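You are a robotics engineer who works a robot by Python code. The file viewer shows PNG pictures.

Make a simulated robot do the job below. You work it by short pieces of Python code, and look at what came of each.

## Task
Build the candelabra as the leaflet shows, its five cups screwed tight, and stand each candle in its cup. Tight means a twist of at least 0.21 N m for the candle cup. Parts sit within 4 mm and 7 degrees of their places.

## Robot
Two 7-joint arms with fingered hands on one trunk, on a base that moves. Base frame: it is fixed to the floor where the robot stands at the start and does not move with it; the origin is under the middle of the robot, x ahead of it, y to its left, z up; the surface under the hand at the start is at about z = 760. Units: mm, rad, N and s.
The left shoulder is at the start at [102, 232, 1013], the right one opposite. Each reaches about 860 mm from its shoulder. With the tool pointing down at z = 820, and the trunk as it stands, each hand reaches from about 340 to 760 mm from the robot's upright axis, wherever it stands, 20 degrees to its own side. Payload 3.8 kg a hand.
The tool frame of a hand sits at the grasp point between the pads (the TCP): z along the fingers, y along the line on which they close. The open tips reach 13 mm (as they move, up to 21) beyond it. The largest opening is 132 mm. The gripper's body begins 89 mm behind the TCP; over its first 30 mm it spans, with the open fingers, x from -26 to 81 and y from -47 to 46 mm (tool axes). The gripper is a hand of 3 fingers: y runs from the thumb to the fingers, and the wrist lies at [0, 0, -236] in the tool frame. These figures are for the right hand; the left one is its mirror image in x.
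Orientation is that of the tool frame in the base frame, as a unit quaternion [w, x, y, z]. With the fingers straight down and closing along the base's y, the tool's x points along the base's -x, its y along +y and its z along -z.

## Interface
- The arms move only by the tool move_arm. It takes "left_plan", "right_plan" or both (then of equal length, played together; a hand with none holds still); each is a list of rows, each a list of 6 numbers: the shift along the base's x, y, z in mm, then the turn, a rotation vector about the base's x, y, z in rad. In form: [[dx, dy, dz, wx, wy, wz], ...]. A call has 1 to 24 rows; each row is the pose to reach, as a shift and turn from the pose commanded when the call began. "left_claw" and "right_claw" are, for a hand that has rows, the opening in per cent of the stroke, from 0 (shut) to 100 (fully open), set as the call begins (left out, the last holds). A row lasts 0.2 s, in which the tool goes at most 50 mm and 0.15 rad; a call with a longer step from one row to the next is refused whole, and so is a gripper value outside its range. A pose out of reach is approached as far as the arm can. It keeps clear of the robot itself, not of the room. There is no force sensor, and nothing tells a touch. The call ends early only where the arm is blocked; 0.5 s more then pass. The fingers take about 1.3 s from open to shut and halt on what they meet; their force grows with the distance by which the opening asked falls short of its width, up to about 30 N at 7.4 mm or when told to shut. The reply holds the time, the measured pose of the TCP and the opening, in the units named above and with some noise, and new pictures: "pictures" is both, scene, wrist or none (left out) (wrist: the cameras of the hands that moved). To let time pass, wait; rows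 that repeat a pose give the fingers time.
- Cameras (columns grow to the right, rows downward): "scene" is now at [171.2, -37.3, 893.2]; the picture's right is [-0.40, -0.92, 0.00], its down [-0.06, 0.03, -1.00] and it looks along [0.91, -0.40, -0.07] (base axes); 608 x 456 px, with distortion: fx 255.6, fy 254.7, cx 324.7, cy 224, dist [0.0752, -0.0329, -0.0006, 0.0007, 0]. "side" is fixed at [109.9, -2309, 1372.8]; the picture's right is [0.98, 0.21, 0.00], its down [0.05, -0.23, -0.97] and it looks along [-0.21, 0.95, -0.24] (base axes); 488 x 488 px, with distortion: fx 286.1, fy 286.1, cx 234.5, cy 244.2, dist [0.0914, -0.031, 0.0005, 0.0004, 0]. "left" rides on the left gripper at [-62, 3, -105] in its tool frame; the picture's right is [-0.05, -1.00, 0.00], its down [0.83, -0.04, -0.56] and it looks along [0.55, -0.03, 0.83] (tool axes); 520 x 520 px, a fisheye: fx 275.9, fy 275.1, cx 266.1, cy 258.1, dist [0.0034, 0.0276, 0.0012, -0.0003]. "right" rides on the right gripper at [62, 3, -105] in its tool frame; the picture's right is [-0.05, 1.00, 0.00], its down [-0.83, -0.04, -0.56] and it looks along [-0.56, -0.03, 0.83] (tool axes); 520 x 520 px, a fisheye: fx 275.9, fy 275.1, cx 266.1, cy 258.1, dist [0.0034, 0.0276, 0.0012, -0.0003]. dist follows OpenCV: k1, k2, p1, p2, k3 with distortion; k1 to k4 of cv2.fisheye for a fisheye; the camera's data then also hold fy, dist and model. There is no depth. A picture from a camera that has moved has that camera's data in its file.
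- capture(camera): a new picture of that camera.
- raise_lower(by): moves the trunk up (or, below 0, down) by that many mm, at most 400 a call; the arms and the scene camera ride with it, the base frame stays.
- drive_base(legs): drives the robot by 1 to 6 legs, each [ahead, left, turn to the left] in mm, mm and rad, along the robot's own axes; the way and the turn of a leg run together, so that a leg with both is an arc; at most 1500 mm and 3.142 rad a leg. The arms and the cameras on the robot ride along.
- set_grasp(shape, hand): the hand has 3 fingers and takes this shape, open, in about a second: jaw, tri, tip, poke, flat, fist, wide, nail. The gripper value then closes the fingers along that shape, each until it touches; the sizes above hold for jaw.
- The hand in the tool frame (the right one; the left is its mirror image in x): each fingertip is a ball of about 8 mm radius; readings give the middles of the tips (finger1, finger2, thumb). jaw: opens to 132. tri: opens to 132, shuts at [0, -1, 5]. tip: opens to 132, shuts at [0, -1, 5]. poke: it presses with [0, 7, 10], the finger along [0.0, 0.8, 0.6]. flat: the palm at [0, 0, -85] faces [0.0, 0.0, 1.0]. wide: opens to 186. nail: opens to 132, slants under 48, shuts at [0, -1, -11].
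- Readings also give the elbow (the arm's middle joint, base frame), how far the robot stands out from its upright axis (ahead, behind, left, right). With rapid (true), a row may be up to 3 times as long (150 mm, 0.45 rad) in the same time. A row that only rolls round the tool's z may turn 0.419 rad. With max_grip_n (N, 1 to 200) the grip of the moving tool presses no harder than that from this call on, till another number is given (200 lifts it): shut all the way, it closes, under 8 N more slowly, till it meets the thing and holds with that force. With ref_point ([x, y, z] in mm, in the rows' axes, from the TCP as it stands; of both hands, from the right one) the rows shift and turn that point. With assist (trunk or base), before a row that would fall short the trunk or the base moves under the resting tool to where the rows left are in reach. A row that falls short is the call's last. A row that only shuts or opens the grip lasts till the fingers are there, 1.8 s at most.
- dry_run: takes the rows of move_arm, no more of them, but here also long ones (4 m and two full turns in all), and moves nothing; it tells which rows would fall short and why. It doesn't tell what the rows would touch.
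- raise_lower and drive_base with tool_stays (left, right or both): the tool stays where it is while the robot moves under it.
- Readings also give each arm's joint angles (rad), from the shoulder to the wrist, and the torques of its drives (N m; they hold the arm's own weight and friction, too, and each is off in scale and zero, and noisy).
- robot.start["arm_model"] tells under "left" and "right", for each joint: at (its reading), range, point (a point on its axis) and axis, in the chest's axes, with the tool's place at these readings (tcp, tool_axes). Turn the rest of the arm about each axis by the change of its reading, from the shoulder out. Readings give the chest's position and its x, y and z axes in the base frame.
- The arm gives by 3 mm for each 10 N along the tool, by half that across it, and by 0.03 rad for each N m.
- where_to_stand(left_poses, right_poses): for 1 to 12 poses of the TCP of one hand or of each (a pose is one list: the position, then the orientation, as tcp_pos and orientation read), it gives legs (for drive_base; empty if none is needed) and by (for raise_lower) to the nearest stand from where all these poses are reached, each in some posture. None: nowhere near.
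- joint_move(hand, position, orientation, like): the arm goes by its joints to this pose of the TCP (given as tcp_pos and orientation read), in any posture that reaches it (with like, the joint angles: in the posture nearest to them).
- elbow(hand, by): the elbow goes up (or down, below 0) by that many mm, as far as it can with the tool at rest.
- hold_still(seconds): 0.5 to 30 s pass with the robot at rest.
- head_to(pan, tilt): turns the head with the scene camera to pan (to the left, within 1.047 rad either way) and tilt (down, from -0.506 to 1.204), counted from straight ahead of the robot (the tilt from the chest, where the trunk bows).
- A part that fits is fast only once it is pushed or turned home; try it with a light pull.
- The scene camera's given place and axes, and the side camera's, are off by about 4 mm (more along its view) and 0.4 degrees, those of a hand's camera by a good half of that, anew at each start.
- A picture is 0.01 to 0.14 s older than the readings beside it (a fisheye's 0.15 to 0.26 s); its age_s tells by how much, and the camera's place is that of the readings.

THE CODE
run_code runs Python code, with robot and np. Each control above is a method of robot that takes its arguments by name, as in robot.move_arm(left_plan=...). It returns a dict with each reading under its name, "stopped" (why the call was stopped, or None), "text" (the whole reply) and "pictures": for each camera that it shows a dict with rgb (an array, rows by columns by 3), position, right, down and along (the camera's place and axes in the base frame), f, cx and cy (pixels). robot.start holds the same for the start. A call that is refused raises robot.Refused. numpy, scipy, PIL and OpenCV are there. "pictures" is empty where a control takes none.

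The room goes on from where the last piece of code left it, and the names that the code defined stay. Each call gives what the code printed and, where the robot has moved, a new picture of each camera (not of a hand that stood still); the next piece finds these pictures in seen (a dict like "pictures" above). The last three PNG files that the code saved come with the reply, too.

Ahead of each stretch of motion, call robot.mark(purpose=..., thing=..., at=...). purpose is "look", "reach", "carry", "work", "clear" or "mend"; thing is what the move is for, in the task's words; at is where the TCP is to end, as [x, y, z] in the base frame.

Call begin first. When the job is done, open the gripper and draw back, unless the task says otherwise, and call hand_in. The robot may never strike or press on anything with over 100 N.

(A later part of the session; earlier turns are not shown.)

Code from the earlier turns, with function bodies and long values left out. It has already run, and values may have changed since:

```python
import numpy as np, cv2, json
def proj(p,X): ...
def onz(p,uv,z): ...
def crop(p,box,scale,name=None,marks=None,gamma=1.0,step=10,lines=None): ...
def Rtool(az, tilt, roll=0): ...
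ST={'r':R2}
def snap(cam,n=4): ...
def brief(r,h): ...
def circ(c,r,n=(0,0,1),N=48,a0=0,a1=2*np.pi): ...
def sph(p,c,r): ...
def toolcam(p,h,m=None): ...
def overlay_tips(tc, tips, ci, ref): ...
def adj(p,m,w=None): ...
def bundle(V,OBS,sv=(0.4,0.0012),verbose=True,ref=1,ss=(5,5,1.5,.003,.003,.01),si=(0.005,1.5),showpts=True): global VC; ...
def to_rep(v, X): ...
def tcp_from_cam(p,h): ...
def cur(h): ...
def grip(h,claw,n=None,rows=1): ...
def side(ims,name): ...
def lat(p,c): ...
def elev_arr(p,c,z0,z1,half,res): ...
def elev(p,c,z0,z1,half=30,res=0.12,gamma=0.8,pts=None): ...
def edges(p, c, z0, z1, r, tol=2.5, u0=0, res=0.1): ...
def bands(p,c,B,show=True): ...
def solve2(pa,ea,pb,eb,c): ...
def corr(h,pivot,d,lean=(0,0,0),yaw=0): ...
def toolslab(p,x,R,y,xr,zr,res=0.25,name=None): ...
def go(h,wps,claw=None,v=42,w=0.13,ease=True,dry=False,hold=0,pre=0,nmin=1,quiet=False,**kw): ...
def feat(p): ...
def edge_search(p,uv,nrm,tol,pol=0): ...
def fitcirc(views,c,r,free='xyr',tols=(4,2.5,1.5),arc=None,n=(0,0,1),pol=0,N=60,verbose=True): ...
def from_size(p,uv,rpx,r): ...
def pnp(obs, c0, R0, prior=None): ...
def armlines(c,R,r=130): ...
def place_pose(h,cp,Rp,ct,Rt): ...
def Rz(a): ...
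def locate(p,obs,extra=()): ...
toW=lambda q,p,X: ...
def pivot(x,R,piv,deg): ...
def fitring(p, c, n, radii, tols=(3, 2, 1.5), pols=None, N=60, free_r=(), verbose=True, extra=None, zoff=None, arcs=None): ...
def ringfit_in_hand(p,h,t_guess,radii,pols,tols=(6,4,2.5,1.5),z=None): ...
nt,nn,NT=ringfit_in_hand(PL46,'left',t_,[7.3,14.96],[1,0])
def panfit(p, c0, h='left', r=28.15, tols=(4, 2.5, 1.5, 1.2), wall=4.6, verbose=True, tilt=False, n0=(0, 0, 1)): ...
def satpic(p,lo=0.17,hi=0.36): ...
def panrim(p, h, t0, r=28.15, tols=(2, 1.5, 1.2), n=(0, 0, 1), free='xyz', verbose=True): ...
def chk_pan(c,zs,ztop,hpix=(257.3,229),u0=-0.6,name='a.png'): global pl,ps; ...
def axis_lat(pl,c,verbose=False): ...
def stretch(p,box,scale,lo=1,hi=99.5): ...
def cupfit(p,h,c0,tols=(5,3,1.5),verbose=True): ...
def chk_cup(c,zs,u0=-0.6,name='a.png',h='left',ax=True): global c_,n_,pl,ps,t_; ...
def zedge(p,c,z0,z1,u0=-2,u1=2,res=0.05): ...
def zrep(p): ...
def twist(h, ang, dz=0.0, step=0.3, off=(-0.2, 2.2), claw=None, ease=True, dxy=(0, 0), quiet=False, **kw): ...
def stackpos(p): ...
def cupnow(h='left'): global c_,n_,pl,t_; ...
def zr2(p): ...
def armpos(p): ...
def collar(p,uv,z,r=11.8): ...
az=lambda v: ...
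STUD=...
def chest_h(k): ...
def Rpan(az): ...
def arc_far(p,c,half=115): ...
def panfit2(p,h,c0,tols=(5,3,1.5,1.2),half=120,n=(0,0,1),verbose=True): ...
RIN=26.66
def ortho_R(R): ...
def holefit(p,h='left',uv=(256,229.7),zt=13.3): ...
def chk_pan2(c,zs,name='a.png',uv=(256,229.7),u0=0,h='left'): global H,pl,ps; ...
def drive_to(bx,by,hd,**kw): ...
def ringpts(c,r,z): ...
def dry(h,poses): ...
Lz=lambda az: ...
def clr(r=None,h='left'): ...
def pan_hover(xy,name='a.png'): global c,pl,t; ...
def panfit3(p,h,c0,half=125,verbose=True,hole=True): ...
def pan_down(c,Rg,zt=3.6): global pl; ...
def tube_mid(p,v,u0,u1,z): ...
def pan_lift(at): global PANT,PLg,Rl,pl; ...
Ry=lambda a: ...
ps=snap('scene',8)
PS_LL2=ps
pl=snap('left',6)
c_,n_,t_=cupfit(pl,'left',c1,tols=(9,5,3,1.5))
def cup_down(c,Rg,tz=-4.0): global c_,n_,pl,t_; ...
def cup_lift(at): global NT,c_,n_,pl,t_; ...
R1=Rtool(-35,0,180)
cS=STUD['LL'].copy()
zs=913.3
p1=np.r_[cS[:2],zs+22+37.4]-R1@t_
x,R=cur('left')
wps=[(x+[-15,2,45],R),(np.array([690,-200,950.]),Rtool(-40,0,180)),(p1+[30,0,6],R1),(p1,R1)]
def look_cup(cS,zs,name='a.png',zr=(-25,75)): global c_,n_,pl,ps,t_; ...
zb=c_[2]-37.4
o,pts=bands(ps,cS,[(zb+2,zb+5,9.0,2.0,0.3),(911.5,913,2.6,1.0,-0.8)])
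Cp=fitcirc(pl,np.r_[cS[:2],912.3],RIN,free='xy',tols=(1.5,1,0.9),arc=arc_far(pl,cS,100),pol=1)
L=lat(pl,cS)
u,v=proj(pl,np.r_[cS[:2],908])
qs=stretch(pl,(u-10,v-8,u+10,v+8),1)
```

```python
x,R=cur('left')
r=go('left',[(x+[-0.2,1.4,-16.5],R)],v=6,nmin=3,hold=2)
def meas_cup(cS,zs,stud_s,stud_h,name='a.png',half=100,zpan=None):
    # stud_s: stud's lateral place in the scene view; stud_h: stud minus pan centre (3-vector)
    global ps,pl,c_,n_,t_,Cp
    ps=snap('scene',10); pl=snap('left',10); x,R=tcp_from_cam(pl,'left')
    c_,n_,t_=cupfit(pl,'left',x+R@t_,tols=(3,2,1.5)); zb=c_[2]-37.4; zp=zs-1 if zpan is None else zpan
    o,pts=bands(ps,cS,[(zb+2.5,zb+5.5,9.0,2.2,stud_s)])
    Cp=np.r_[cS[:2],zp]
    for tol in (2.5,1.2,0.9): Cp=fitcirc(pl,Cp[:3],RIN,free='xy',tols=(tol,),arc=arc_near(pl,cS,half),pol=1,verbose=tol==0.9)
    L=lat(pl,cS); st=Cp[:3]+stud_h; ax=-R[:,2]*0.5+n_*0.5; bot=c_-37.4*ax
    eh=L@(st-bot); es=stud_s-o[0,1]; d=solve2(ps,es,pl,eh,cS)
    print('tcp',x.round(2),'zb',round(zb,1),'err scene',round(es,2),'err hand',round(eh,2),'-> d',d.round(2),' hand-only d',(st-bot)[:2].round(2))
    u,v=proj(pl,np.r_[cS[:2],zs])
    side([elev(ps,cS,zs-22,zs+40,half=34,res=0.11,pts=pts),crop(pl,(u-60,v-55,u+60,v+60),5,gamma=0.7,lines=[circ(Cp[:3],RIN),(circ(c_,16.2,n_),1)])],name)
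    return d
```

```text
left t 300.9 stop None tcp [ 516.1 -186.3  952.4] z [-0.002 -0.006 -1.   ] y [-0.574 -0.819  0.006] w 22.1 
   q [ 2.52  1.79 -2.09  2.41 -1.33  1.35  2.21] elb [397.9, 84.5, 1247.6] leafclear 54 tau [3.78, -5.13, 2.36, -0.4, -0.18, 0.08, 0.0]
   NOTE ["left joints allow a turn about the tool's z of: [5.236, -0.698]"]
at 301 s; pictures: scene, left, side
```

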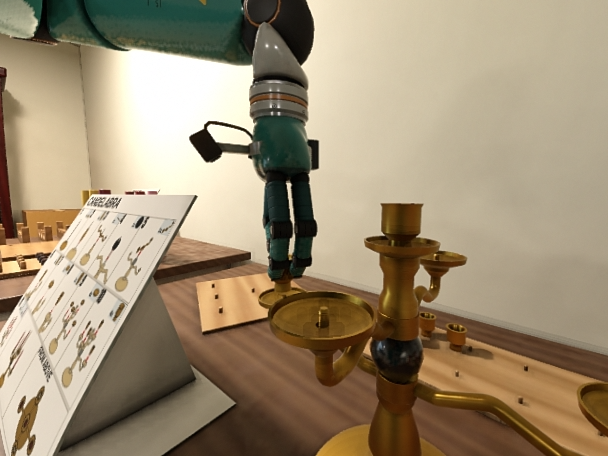

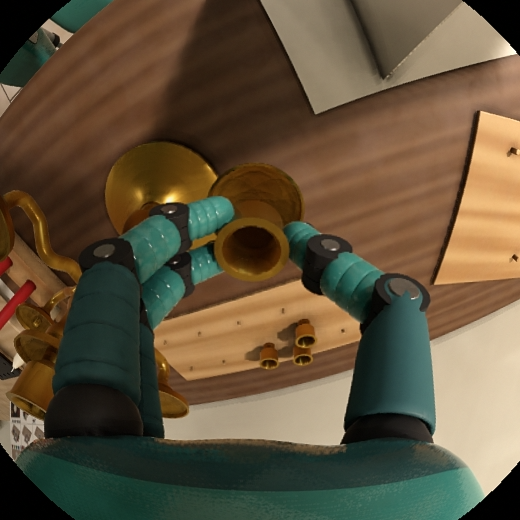

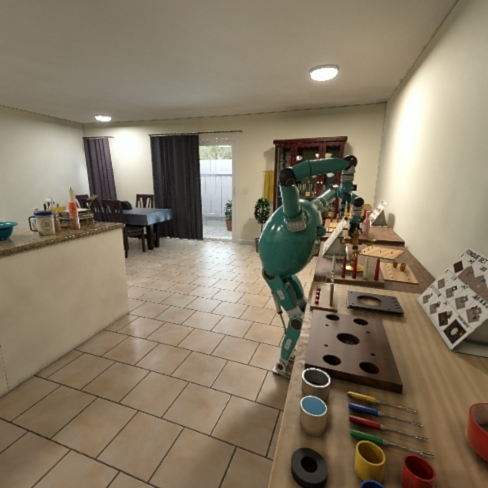

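```python
def arc_near(p,c,half=85):
    d=p['position']-np.array(c); a=np.degrees(np.arctan2(d[1],d[0])); return (a-half,a+half)
def pan_out(p,cS,zp,half=80,verbose=True,arc=None):
    C=fitcirc(p,np.r_[cS[:2],zp],28.0,free='xy',tols=(4,2.5,1.5),arc=arc or arc_near(p,cS,half),verbose=False)
    C=fitcirc(p,C[:3],28.0,free='xyr',tols=(1.2,1.0),arc=arc or arc_near(p,cS,half),verbose=verbose); return C
PLh=pl
C0=pan_out(PLh,cS,910); st0=onz(PLh,(257.6,194.5),906); L=lat(PLh,cS); SH=L*(L@(st0-C0[:3])); print('stud-pan lateral',L@SH)
def meas_cup(cS,zs,stud_s,stud_h,name='a.png',half=80,sb=None,arc=None):
    global ps,pl,c_,n_,t_,Cp
    ps=snap('scene',10); pl=snap('left',10); x,R=tcp_from_cam(pl,'left')
    c_,n_,t_=cupfit(pl,'left',x+R@t_,tols=(3,2,1.5)); zb=c_[2]-37.4
    B=[(zb+3.5,zb+6.5,9.0,2.2,stud_s)]+([(sb[0],sb[1],2.6,1.0,stud_s)] if sb else [])
    o,pts=bands(ps,cS,B)
    if sb: stud_s=o[1,1]
    Cp=pan_out(pl,cS,zs-3.3,half,arc=arc)
    L=lat(pl,cS); st=Cp[:3]+stud_h; ax=-R[:,2]*0.5+n_*0.5; bot=c_-37.4*ax
    eh=L@(st-bot); es=stud_s-o[0,1]; d=solve2(ps,es,pl,eh,cS)
    print('tcp',x.round(2),'zb',round(zb,1),'err scene',round(es,2),'err hand',round(eh,2),'-> d',d.round(2),' hand-only d',(st-bot)[:2].round(2))
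    u,v=proj(pl,np.r_[cS[:2],zs])
    side([elev(ps,cS,zs-22,zs+40,half=34,res=0.11,pts=pts),crop(pl,(u-60,v-55,u+60,v+60),5,gamma=0.7,lines=[circ(Cp[:3],Cp[3]),(circ(c_,16.2,n_),1)])],name)
    return d
d=meas_cup(cS,zs,-0.7,SH,sb=(911.7,913))
```

```text
circle [ 515.77 -189.99  910.     28.38] med res 0.13
stud-pan lateral 0.8424088168114566
ring [ 514.38 -188.71  957.06] n [ 0.008 -0.011  1.   ] r [16.2  12.47] med res 0.15
   cup in tool [ 1.48  3.73 -5.92] n tool [ 0.015  0.008 -1.   ]
scene lat [ 0.65 -0.76  0.  ] z925:-1.68(r8.8) z912:0.05(r2.2)
circle [ 515.88 -189.94  910.     28.54] med res 0.14
tcp [ 515.3  -184.83  951.13] zb 919.7 err scene 1.73 err hand 0.9 -> d [ 0.7  -1.68  0.  ]  hand-only d [ 1.16 -2.03]
at 301 s; pictures: a.png
```

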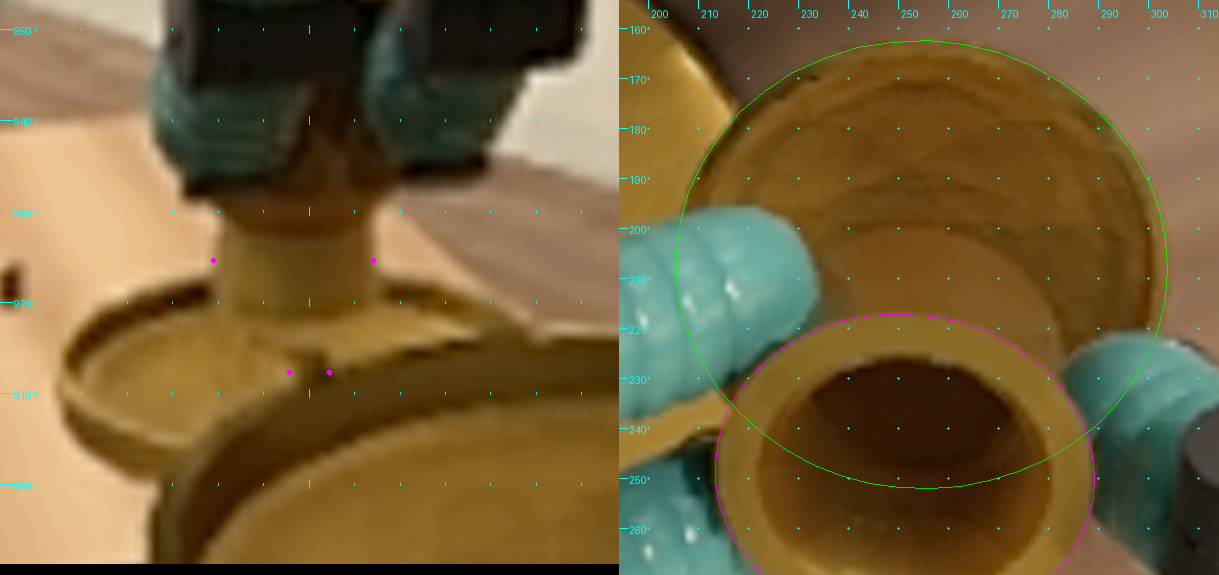

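```python
r=robot.move_arm(left_plan=[[0.05,-0.6,-2.5,0,0,0],[0.1,-1.1,-5,0,0,0],[0.1,-1.1,-5,0,0,0]]); ST['r']=r; brief(r,'left')
d=meas_cup(cS,zs,-0.65,SH)
```

```text
left t 301.8 stop None tcp [ 515.7 -186.6  948.2] z [ 0.001 -0.004 -1.   ] y [-0.574 -0.819  0.003] w 22.1 
   q [ 2.51  1.78 -2.09  2.42 -1.34  1.34  2.22] elb [399.4, 83.8, 1245.2] leafclear 54 tau [3.55, -4.22, 2.04, -0.42, -0.25, -0.06, -0.04]
   NOTE ["left joints allow a turn about the tool's z of: [5.236, -0.698]"]
ring [ 514.6  -190.93  953.54] n [ 0.01  -0.011  1.   ] r [16.2  12.47] med res 0.14
   cup in tool [ 1.48  3.73 -5.88] n tool [ 0.015  0.006 -1.   ]
scene lat [ 0.65 -0.76  0.  ] z921:-0.77(r9.2)
circle [ 516.96 -191.29  910.     28.86] med res 0.16
tcp [ 515.53 -187.04  947.65] zb 916.1 err scene 0.12 err hand -0.27 -> d [0.32 0.11 0.  ]  hand-only d [ 2.08 -1.19]
at 302 s; pictures: scene, left, side, a.png
```

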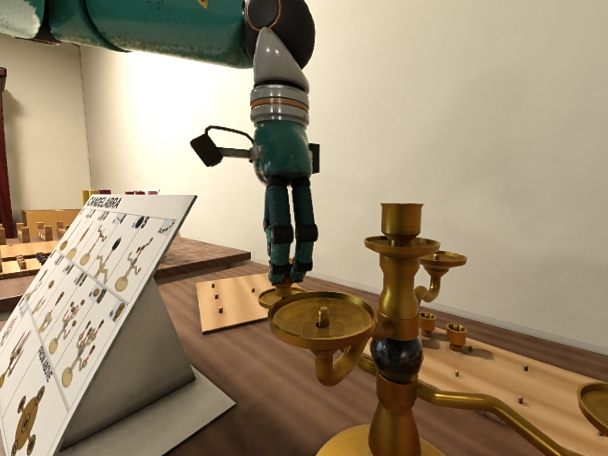

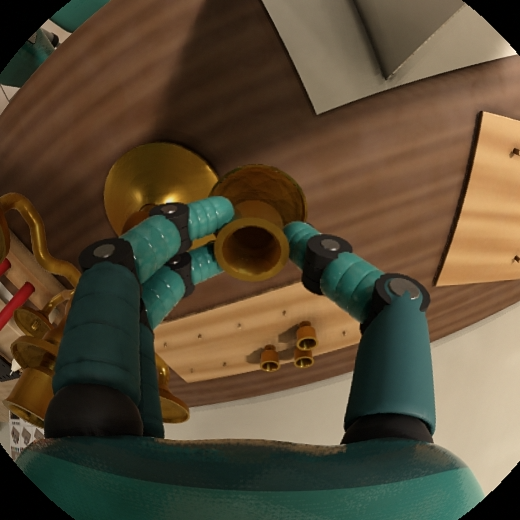

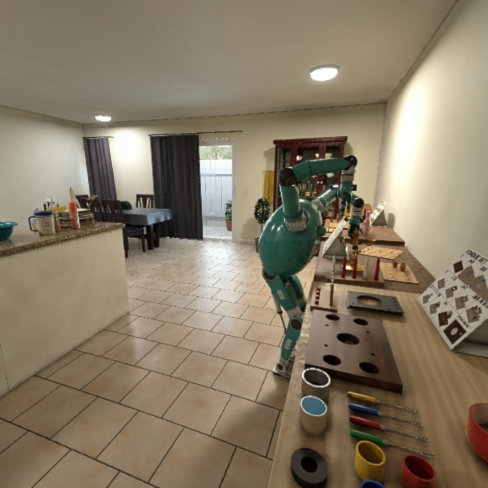

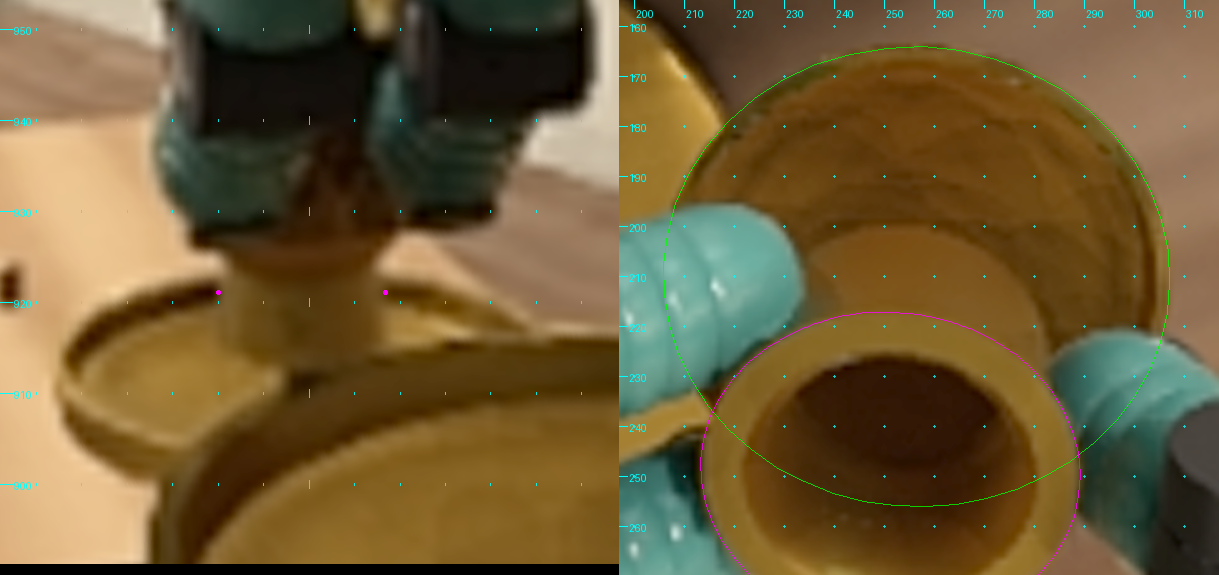

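```python
r=robot.move_arm(left_plan=[[0.05,0,-2,0,0,0],[0.1,0,-4,0,0,0],[0.15,0,-6,0,0,0],[0.2,0,-8,0,0,0]]); ST['r']=r; brief(r,'left')
d=meas_cup(cS,zs,-0.65,SH)
```

```text
left t 303.0 stop None tcp [ 516.9 -185.4  939.1] z [-0.002 -0.006 -1.   ] y [-0.574 -0.819  0.006] w 21.4 
   q [ 2.48  1.78 -2.1   2.42 -1.36  1.31  2.22] elb [401.6, 82.6, 1246.4] leafclear 52 tau [3.03, -4.89, 1.55, -1.2, -0.62, 0.09, -0.05]
   NOTE ["left joints allow a turn about the tool's z of: [5.236, -0.698]"]
ring [ 515.85 -190.52  945.9 ] n [ 0.017 -0.009  1.   ] r [16.2  12.47] med res 0.15
   cup in tool [ 1.42  3.97 -6.2 ] n tool [ 0.022  0.005 -1.   ]
scene lat [ 0.65 -0.76  0.  ] z914:0.78(r9.8)
circle [ 517.28 -190.67  910.     28.74] med res 0.12
tcp [ 516.96 -186.5   939.67] zb 908.5 err scene -1.43 err hand -0.09 -> d [-1.09  0.96  0.  ]  hand-only d [ 1.27 -0.87]
at 303 s; pictures: scene, left, side, a.png
```

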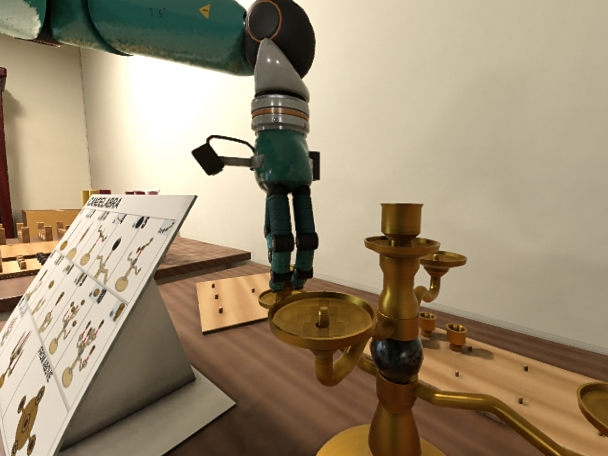

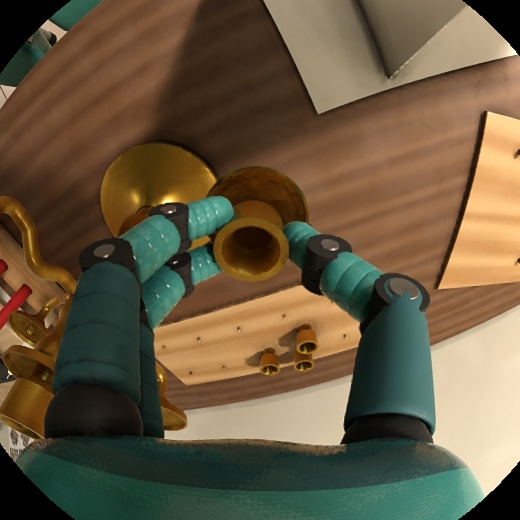

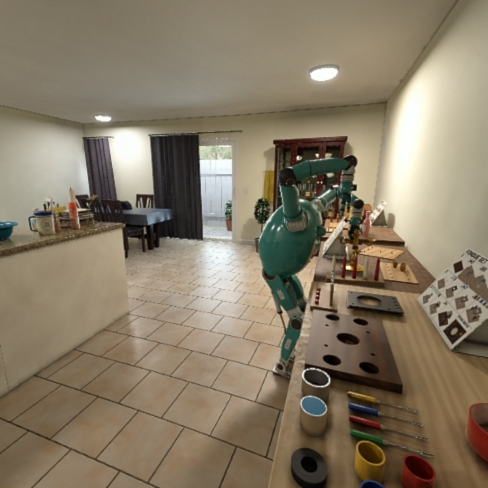

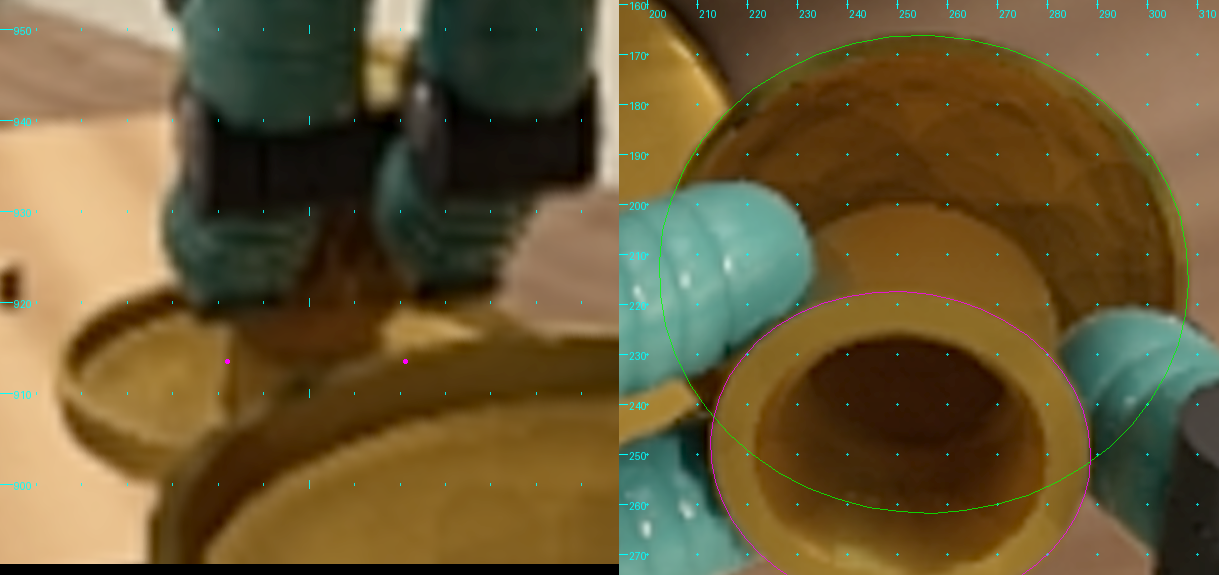

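```python
r=robot.move_arm(left_plan=[[-0.3,0.3,-1.5,0,0,0],[-0.6,0.6,-3,0,0,0],[-0.6,0.6,-3,0,0,0]]); ST['r']=r; brief(r,'left')
d=meas_cup(cS,zs,-0.65,SH)
```

```text
left t 303.7 stop None tcp [ 516.7 -186.6  938.9] z [ 0.    -0.006 -1.   ] y [-0.574 -0.819  0.005] w 21.5 
   q [ 2.48  1.78 -2.1   2.42 -1.37  1.31  2.22] elb [401.6, 82.6, 1246.4] leafclear 52 tau [1.58, -4.01, 0.07, -0.55, -0.54, 0.53, -0.05]
   NOTE ["left joints allow a turn about the tool's z of: [5.236, -0.698]"]
ring [ 515.01 -191.11  946.17] n [ 0.018 -0.007  1.   ] r [16.2  12.47] med res 0.15
   cup in tool [ 1.53  4.1  -6.67] n tool [ 0.023  0.    -1.   ]
scene lat [ 0.65 -0.76  0.  ] z914:-0.33(r8.6)
circle [ 516.57 -191.36  910.     28.82] med res 0.15
tcp [ 516.13 -186.92  939.47] zb 908.8 err scene -0.32 err hand -0.07 -> d [-0.21  0.25  0.  ]  hand-only d [ 1.38 -0.94]
at 304 s; pictures: scene, side, a.png
```

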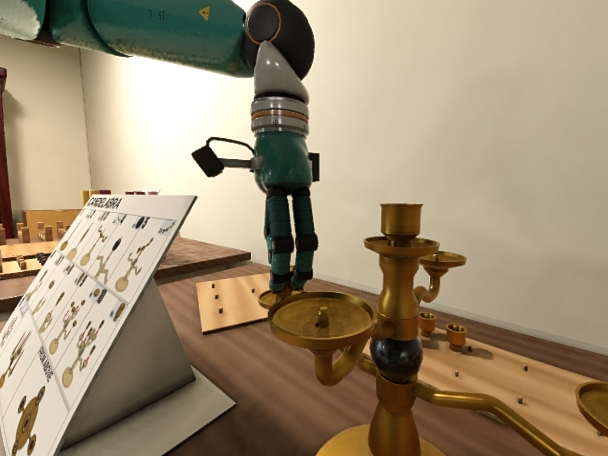

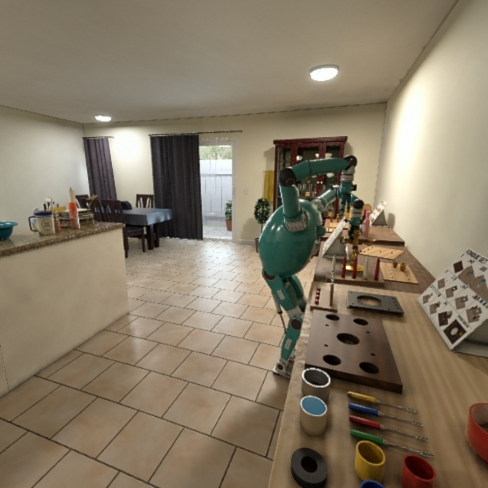

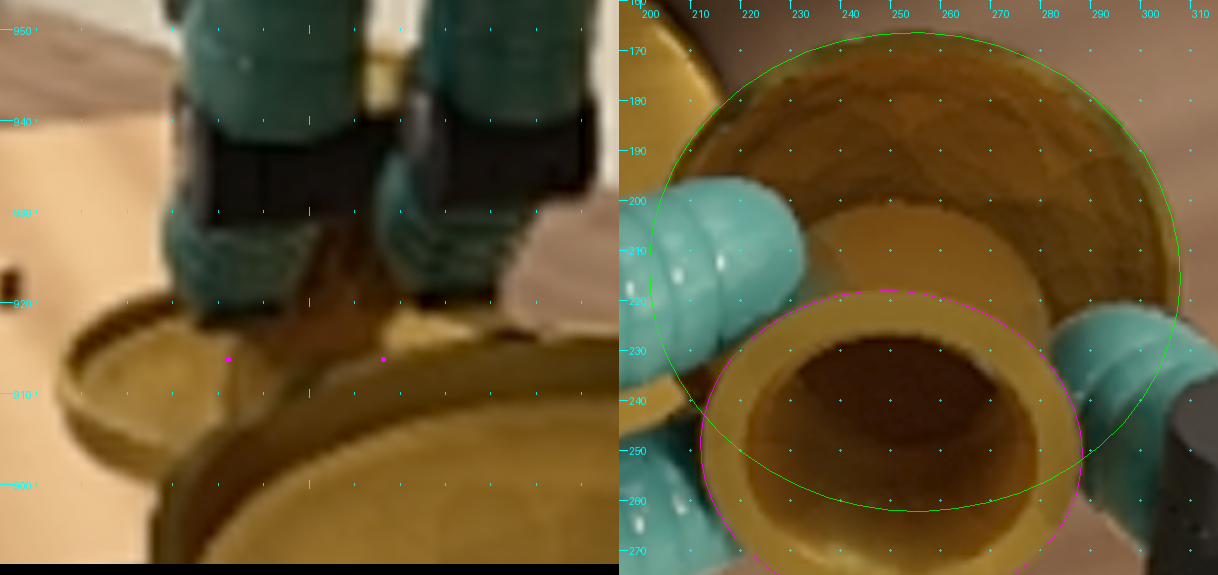

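```python
robot.mark(purpose='work',thing='candle cup',at=[516.,-187.,936.])
r=twist('left',2.5,dz=-0.6,off=(1.0,3.2)); TOT=2.5
d=cupnow(); ps=snap('scene',8)
side([elev(ps,cS,zs-22,zs+45,half=34,res=0.11),crop(pl,(190,150,320,290),4.3,gamma=0.7)],'a.png')
```

```text
left t 306.1 stop None tcp [ 516.4 -190.9  938.4] z [ 0.002  0.004 -1.   ] y [-0.034  0.999  0.004] w 21.4 
   q [ 2.37  1.76 -1.98  2.42 -1.37  1.32 -0.24] elb [409.9, 77.9, 1247.7] leafclear 57 tau [2.36, -3.37, 1.12, -0.54, -0.24, 0.47, -0.05]
   NOTE ["left joints allow a turn about the tool's z of: [2.618, -3.142]"]
ring [ 515.35 -187.87  944.42] n [-0.027  0.006  1.   ] r [16.2  12.47] med res 0.2
   cup in tool [ 1.63  3.89 -6.74] n tool [ 0.025  0.012 -1.   ]
at 306 s; pictures: scene, left, side, a.png
```

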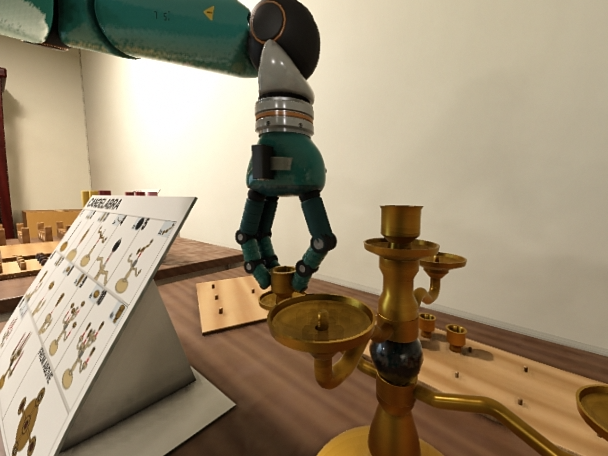

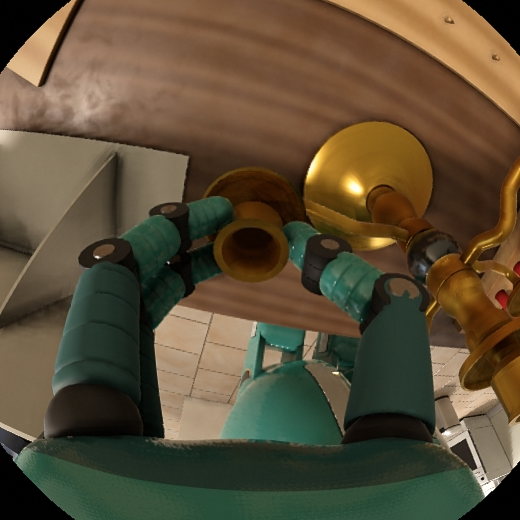

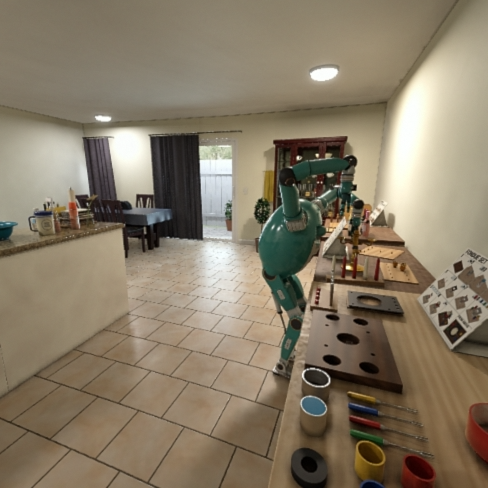

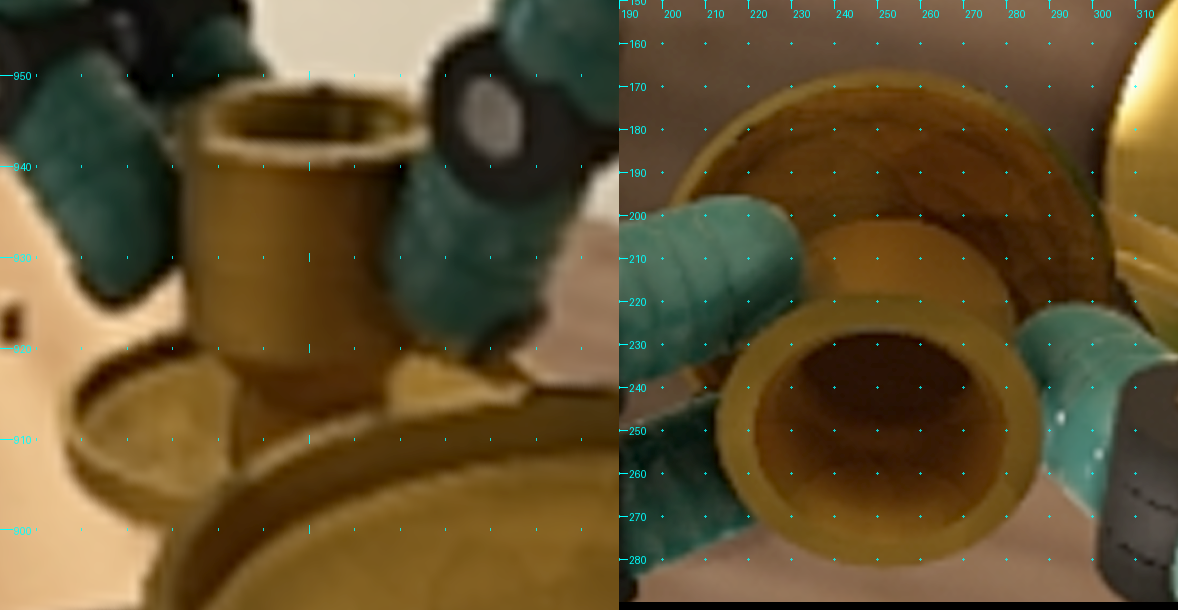

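```python
r=twist('left',2.5,dz=0.4,off=(1.0,3.2)); TOT+=2.5
d=cupnow(); ps=snap('scene',8)
side([elev(ps,cS,zs-22,zs+45,half=34,res=0.11),crop(pl,(190,150,320,290),4.3,gamma=0.7)],'a.png')
```

```text
left t 308.4 stop None tcp [ 512.8 -187.3  939.1] z [ 0.006 -0.004 -1.   ] y [ 0.624 -0.781  0.007] w 21.6 
   q [ 2.27  1.79 -1.88  2.44 -1.38  1.33 -2.75] elb [404.5, 86.8, 1239.1] leafclear 51 tau [1.44, -1.9, 0.28, 0.06, 0.02, 1.17, -0.04]
   NOTE ["left joints allow a turn about the tool's z of: [0.175, -5.76]"]
ring [ 517.69 -189.35  944.79] n [0.01  0.012 1.   ] r [16.2  12.47] med res 0.11
   cup in tool [ 1.56  4.12 -7.  ] n tool [ 0.017  0.004 -1.   ]
at 308 s; pictures: scene, left, side, a.png
```

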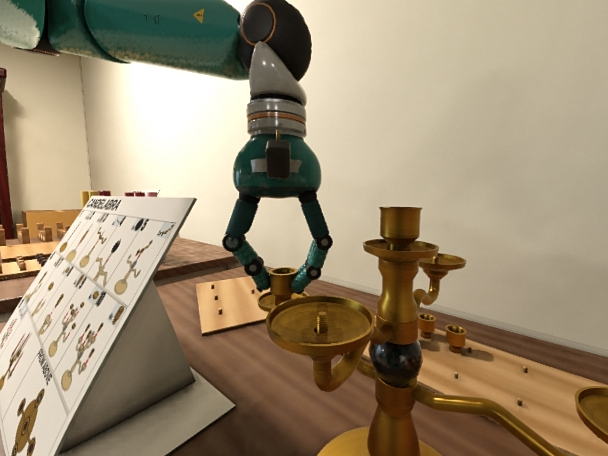

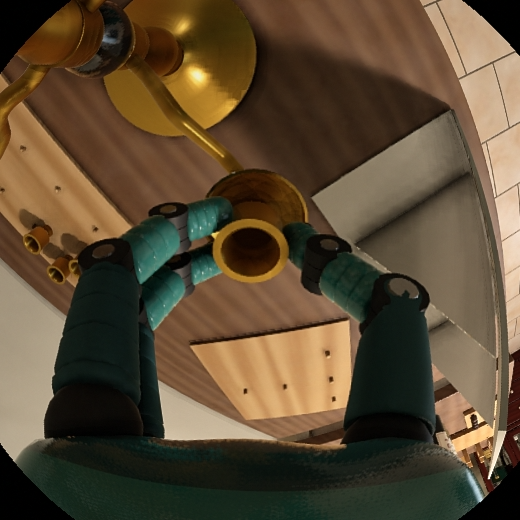

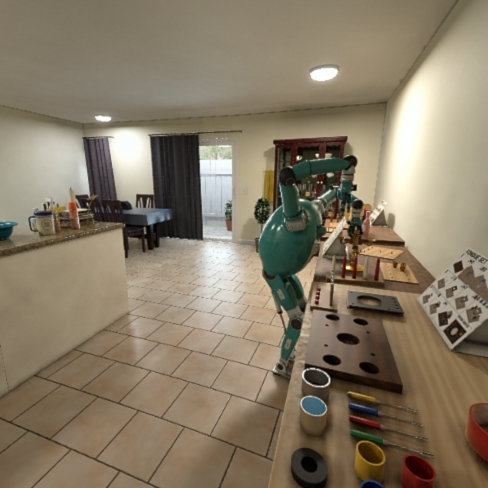

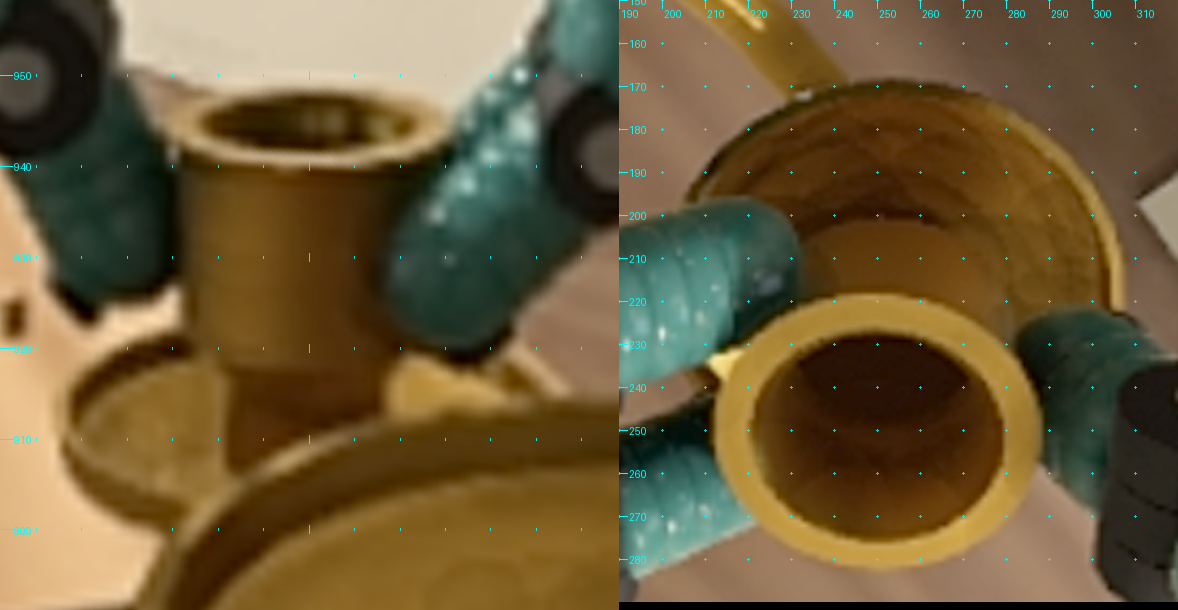

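```python
def wind_back(op=30,dz=0.0,to=2.72,off=(0.3,2.6)):
    global d
    r=grip('left',op)
    ang=to-r['left_joint angles'][6]
    r=twist('left',-ang,dz=dz,step=0.4,off=off)
    d=cupnow(); print('d',d.round(2))
wind_back(dz=-1.0)
```

```text
left t 309.7 stop None tcp [ 510.9 -184.5  935.5] z [ 0.001 -0.002 -1.   ] y [ 0.626 -0.779  0.002] w 40.2 
   q [ 2.27  1.79 -1.89  2.44 -1.38  1.33 -2.75] elb [404.5, 86.8, 1239.1] leafclear 48 tau [4.1, -3.21, 2.14, -0.42, -0.17, 0.02, 0.0]
   NOTE ["left joints allow a turn about the tool's z of: [0.175, -5.76]"]
   tips [[-12.6, 27.4, 4.9], [12.2, 28.1, 4.6], [0.2, -27.3, 4.6]]
left t 313.0 stop None tcp [ 514.9 -185.1  937.7] z [ 0.006 -0.002 -1.   ] y [-0.134 -0.991  0.002] w 39.5 
   q [ 2.47  1.79 -2.09  2.43 -1.38  1.31  2.71] elb [401.3, 84.7, 1244.2] leafclear 49 tau [3.37, -4.83, 2.14, -0.19, -0.23, 0.09, -0.03]
   NOTE ["left joints allow a turn about the tool's z of: [5.585, -0.175]"]
ring [ 517.03 -189.72  946.22] n [ 0.008 -0.004  1.   ] r [16.2  12.47] med res 0.12
   cup in tool [ 3.77  5.21 -7.77] n tool [ 0.015  0.002 -1.   ]
d [ 3.13 -2.66  0.79]
at 313 s; pictures: scene, left, side
```

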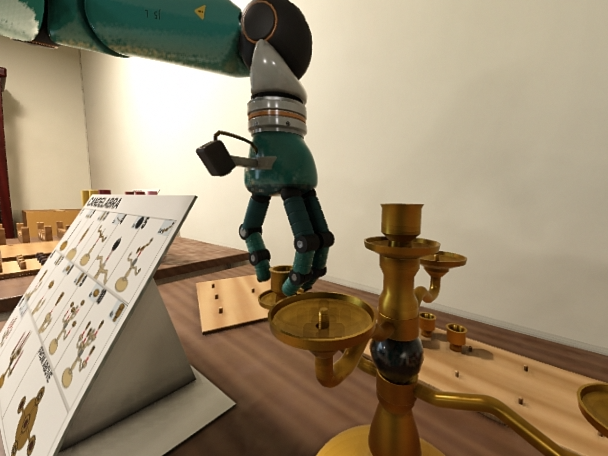

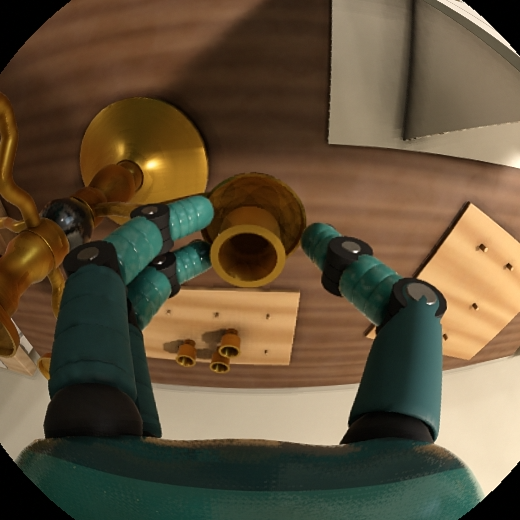

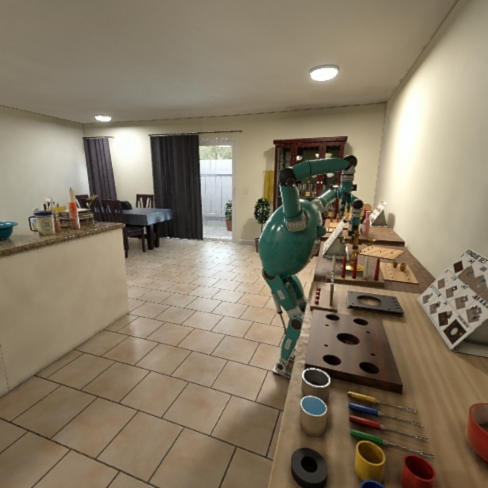

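```python
CUPG=np.array([1.2,3.7,-5.5])
def recentre(th=0.9,tgt=None):
    global d
    x,R=cur('left'); dd=R@(t_-(CUPG if tgt is None else tgt))
    if np.linalg.norm(dd[:2])>th or abs(dd[2])>2:
        r=robot.move_arm(left_plan=[[float(v) for v in dd*0.6]+[0,0,0],[float(v) for v in dd]+[0,0,0]]); ST['r']=r; d=cupnow()
def stroke(ang=None,n=8,off=(0.7,2.9),lim=-2.74):
    global TOT,d,ps
    r=grip('left',0,n)
    if r['left_width']>26: r=grip('left',0,n)
    if ang is None: ang=r['left_joint angles'][6]-lim
    r=twist('left',ang,dz=0.155*ang,off=off,step=0.33); TOT+=ang
    d=cupnow(); print('TOT',round(TOT,1),'J7 torque',r['left_joint torques'][6]); return r
recentre()
if np.linalg.norm((t_-CUPG)[:2])<1.3:
    r=stroke()
    ps=snap('scene',8); side([elev(ps,cS,zs-22,zs+45,half=34,res=0.11),crop(pl,(190,150,320,290),4.3,gamma=0.7)],'a.png')
```

```text
ring [ 516.78 -192.37  945.  ] n [0.014 0.004 1.   ] r [16.2  12.47] med res 0.12
   cup in tool [ 2.    4.25 -6.51] n tool [ 0.019 -0.005 -1.   ]
left t 315.1 stop None tcp [ 516.7 -187.5  938.7] z [ 0.006 -0.    -1.   ] y [-0.138 -0.99  -0.   ] w 22.7 
   q [ 2.47  1.78 -2.08  2.42 -1.37  1.31  2.71] elb [402.1, 86.3, 1245.8] leafclear 53 tau [3.89, -4.72, 2.44, -0.54, -0.47, 0.2, 0.03]
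   NOTE ["left joints allow a turn about the tool's z of: [5.585, -0.175]"]
   tips [[-12.1, 19.6, 4.5], [11.8, 19.2, 5.4], [0.3, -19.8, 3.6]]
left t 319.1 stop None tcp [ 515.7 -189.1  938.7] z [ 0.008 -0.004 -1.   ] y [ 0.64  -0.769  0.008] w 22.8 
   q [ 2.31  1.78 -1.92  2.43 -1.38  1.32 -2.73] elb [402.0, 82.0, 1240.7] leafclear 53 tau [3.33, -2.52, 2.02, 0.06, -0.02, 0.37, -0.05]
   NOTE ["left joints allow a turn about the tool's z of: [0.175, -5.76]"]
ring [ 518.42 -189.99  943.56] n [0.004 0.007 1.   ] r [16.2  12.47] med res 0.09
   cup in tool [ 1.49  3.16 -5.95] n tool [ 0.009  0.005 -1.   ]
TOT 10.4 J7 torque -0.05
at 319 s; pictures: scene, left, side, a.png
```

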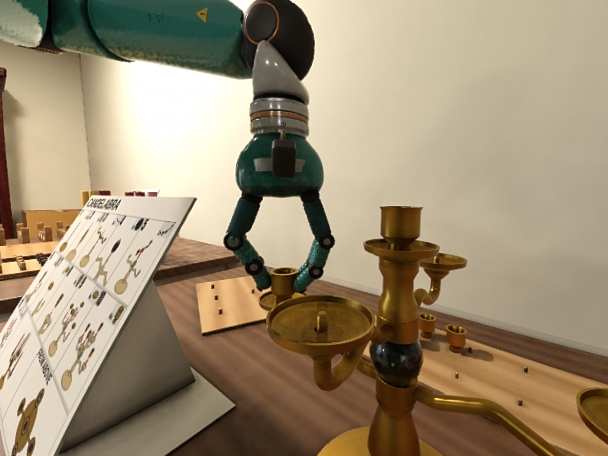

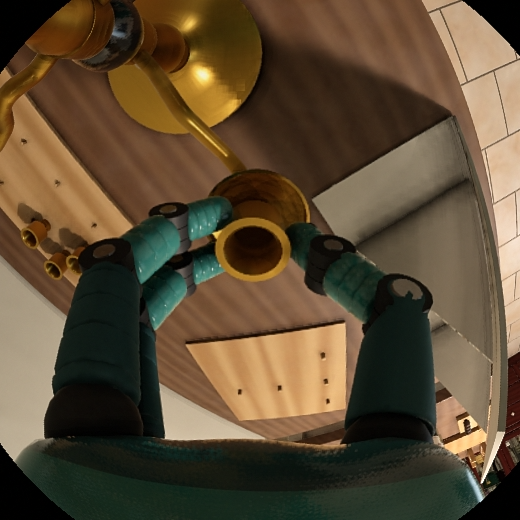

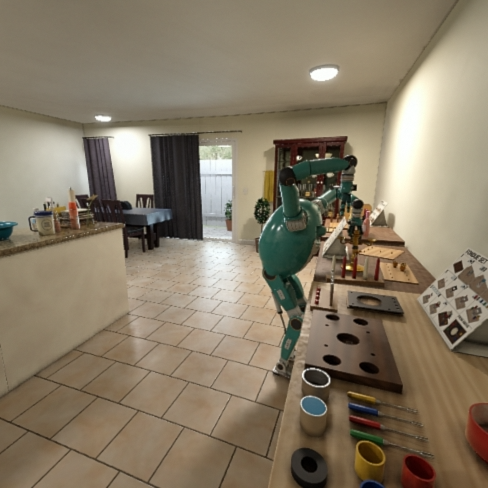

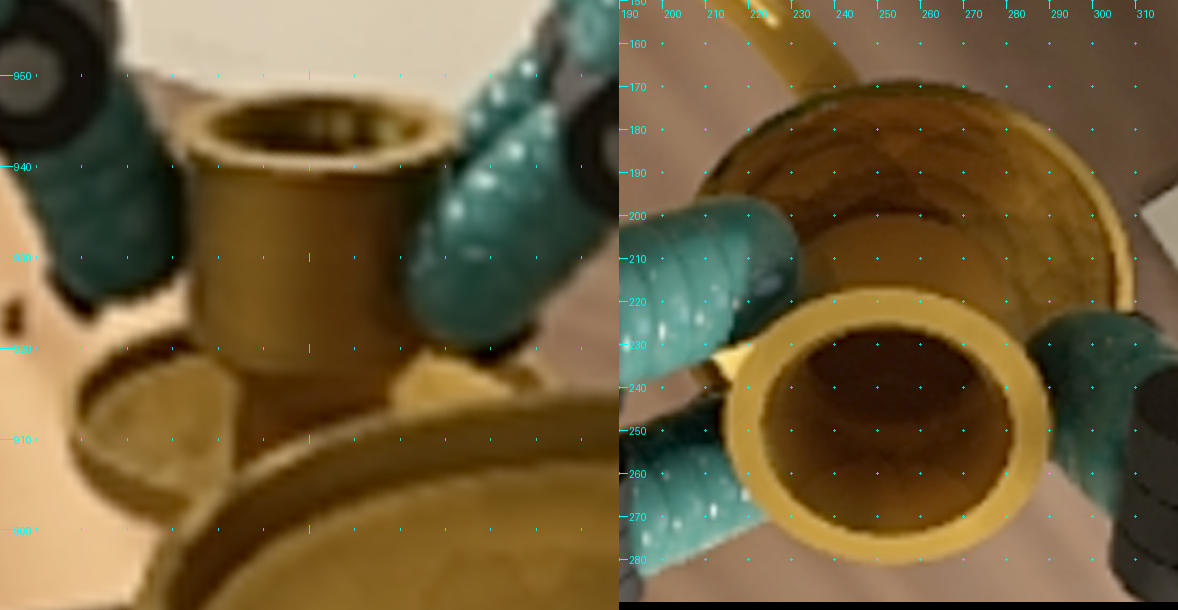

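```python
wind_back(dz=0.0,off=(0.7,2.9))
recentre(th=1.2)
if np.linalg.norm((t_-CUPG)[:2])<1.5:
    r=stroke()
    ps=snap('scene',8); side([elev(ps,cS,zs-22,zs+45,half=34,res=0.11),crop(pl,(190,150,320,290),4.3,gamma=0.7)],'a.png')
```

```text
left t 320.3 stop None tcp [ 514.1 -186.8  940.1] z [ 0.007 -0.002 -1.   ] y [ 0.643 -0.766  0.006] w 38.4 
   q [ 2.31  1.78 -1.92  2.43 -1.38  1.33 -2.73] elb [402.7, 81.9, 1239.9] leafclear 51 tau [4.0, -3.22, 2.12, -0.5, -0.18, 0.0, -0.01]
   NOTE ["left joints allow a turn about the tool's z of: [0.175, -5.76]"]
   tips [[-12.2, 27.5, 6.2], [12.0, 27.4, 6.9], [0.4, -29.7, 3.9]]
left t 323.9 stop None tcp [ 516.7 -186.6  938.3] z [ 0.004  0.002 -1.   ] y [-0.14  -0.99  -0.002] w 39.2 
   q [ 2.43  1.77 -2.05  2.42 -1.38  1.31  2.71] elb [405.7, 80.8, 1241.9] leafclear 53 tau [3.56, -3.7, 2.19, -0.37, -0.19, 0.09, 0.0]
   NOTE ["left joints allow a turn about the tool's z of: [5.585, -0.175]"]
ring [ 517.49 -190.35  944.29] n [0.012 0.002 1.   ] r [16.2  12.47] med res 0.12
   cup in tool [ 0.74  3.65 -6.37] n tool [ 0.017 -0.005 -1.   ]
d [ 0.35 -0.71 -0.63]
left t 325.2 stop None tcp [ 516.5 -187.   937.9] z [ 0.004 -0.    -1.   ] y [-0.142 -0.99  -0.   ] w 21.9 
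   q [ 2.43  1.77 -2.05  2.42 -1.38  1.31  2.71] elb [405.7, 80.8, 1241.9] leafclear 53 tau [3.77, -4.12, 2.03, -0.68, -0.39, 0.51, 0.0]
   NOTE ["left joints allow a turn about the tool's z of: [5.585, -0.175]"]
   tips [[-12.6, 19.5, 3.9], [12.7, 18.8, 5.0], [-0.4, -19.2, 4.3]]
left t 329.2 stop None tcp [ 515.9 -189.3  937.3] z [ 0.011 -0.    -1.   ] y [ 0.638 -0.77   0.007] w 21.5 
   q [ 2.37  1.78 -1.96  2.44 -1.38  1.33 -2.73] elb [404.7, 84.0, 1239.7] leafclear 54 tau [3.62, -3.5, 2.39, 0.54, 0.35, -0.31, -0.02]
   NOTE ["left joints allow a turn about the tool's z of: [0.175, -5.76]"]
ring [ 518.94 -191.41  943.55] n [-0.001 -0.001  1.   ] r [16.2  12.47] med res 0.09
   cup in tool [ 1.31  3.   -6.33] n tool [ 0.007  0.005 -1.   ]
TOT 15.9 J7 torque -0.02
at 329 s; pictures: scene, side, a.png
```

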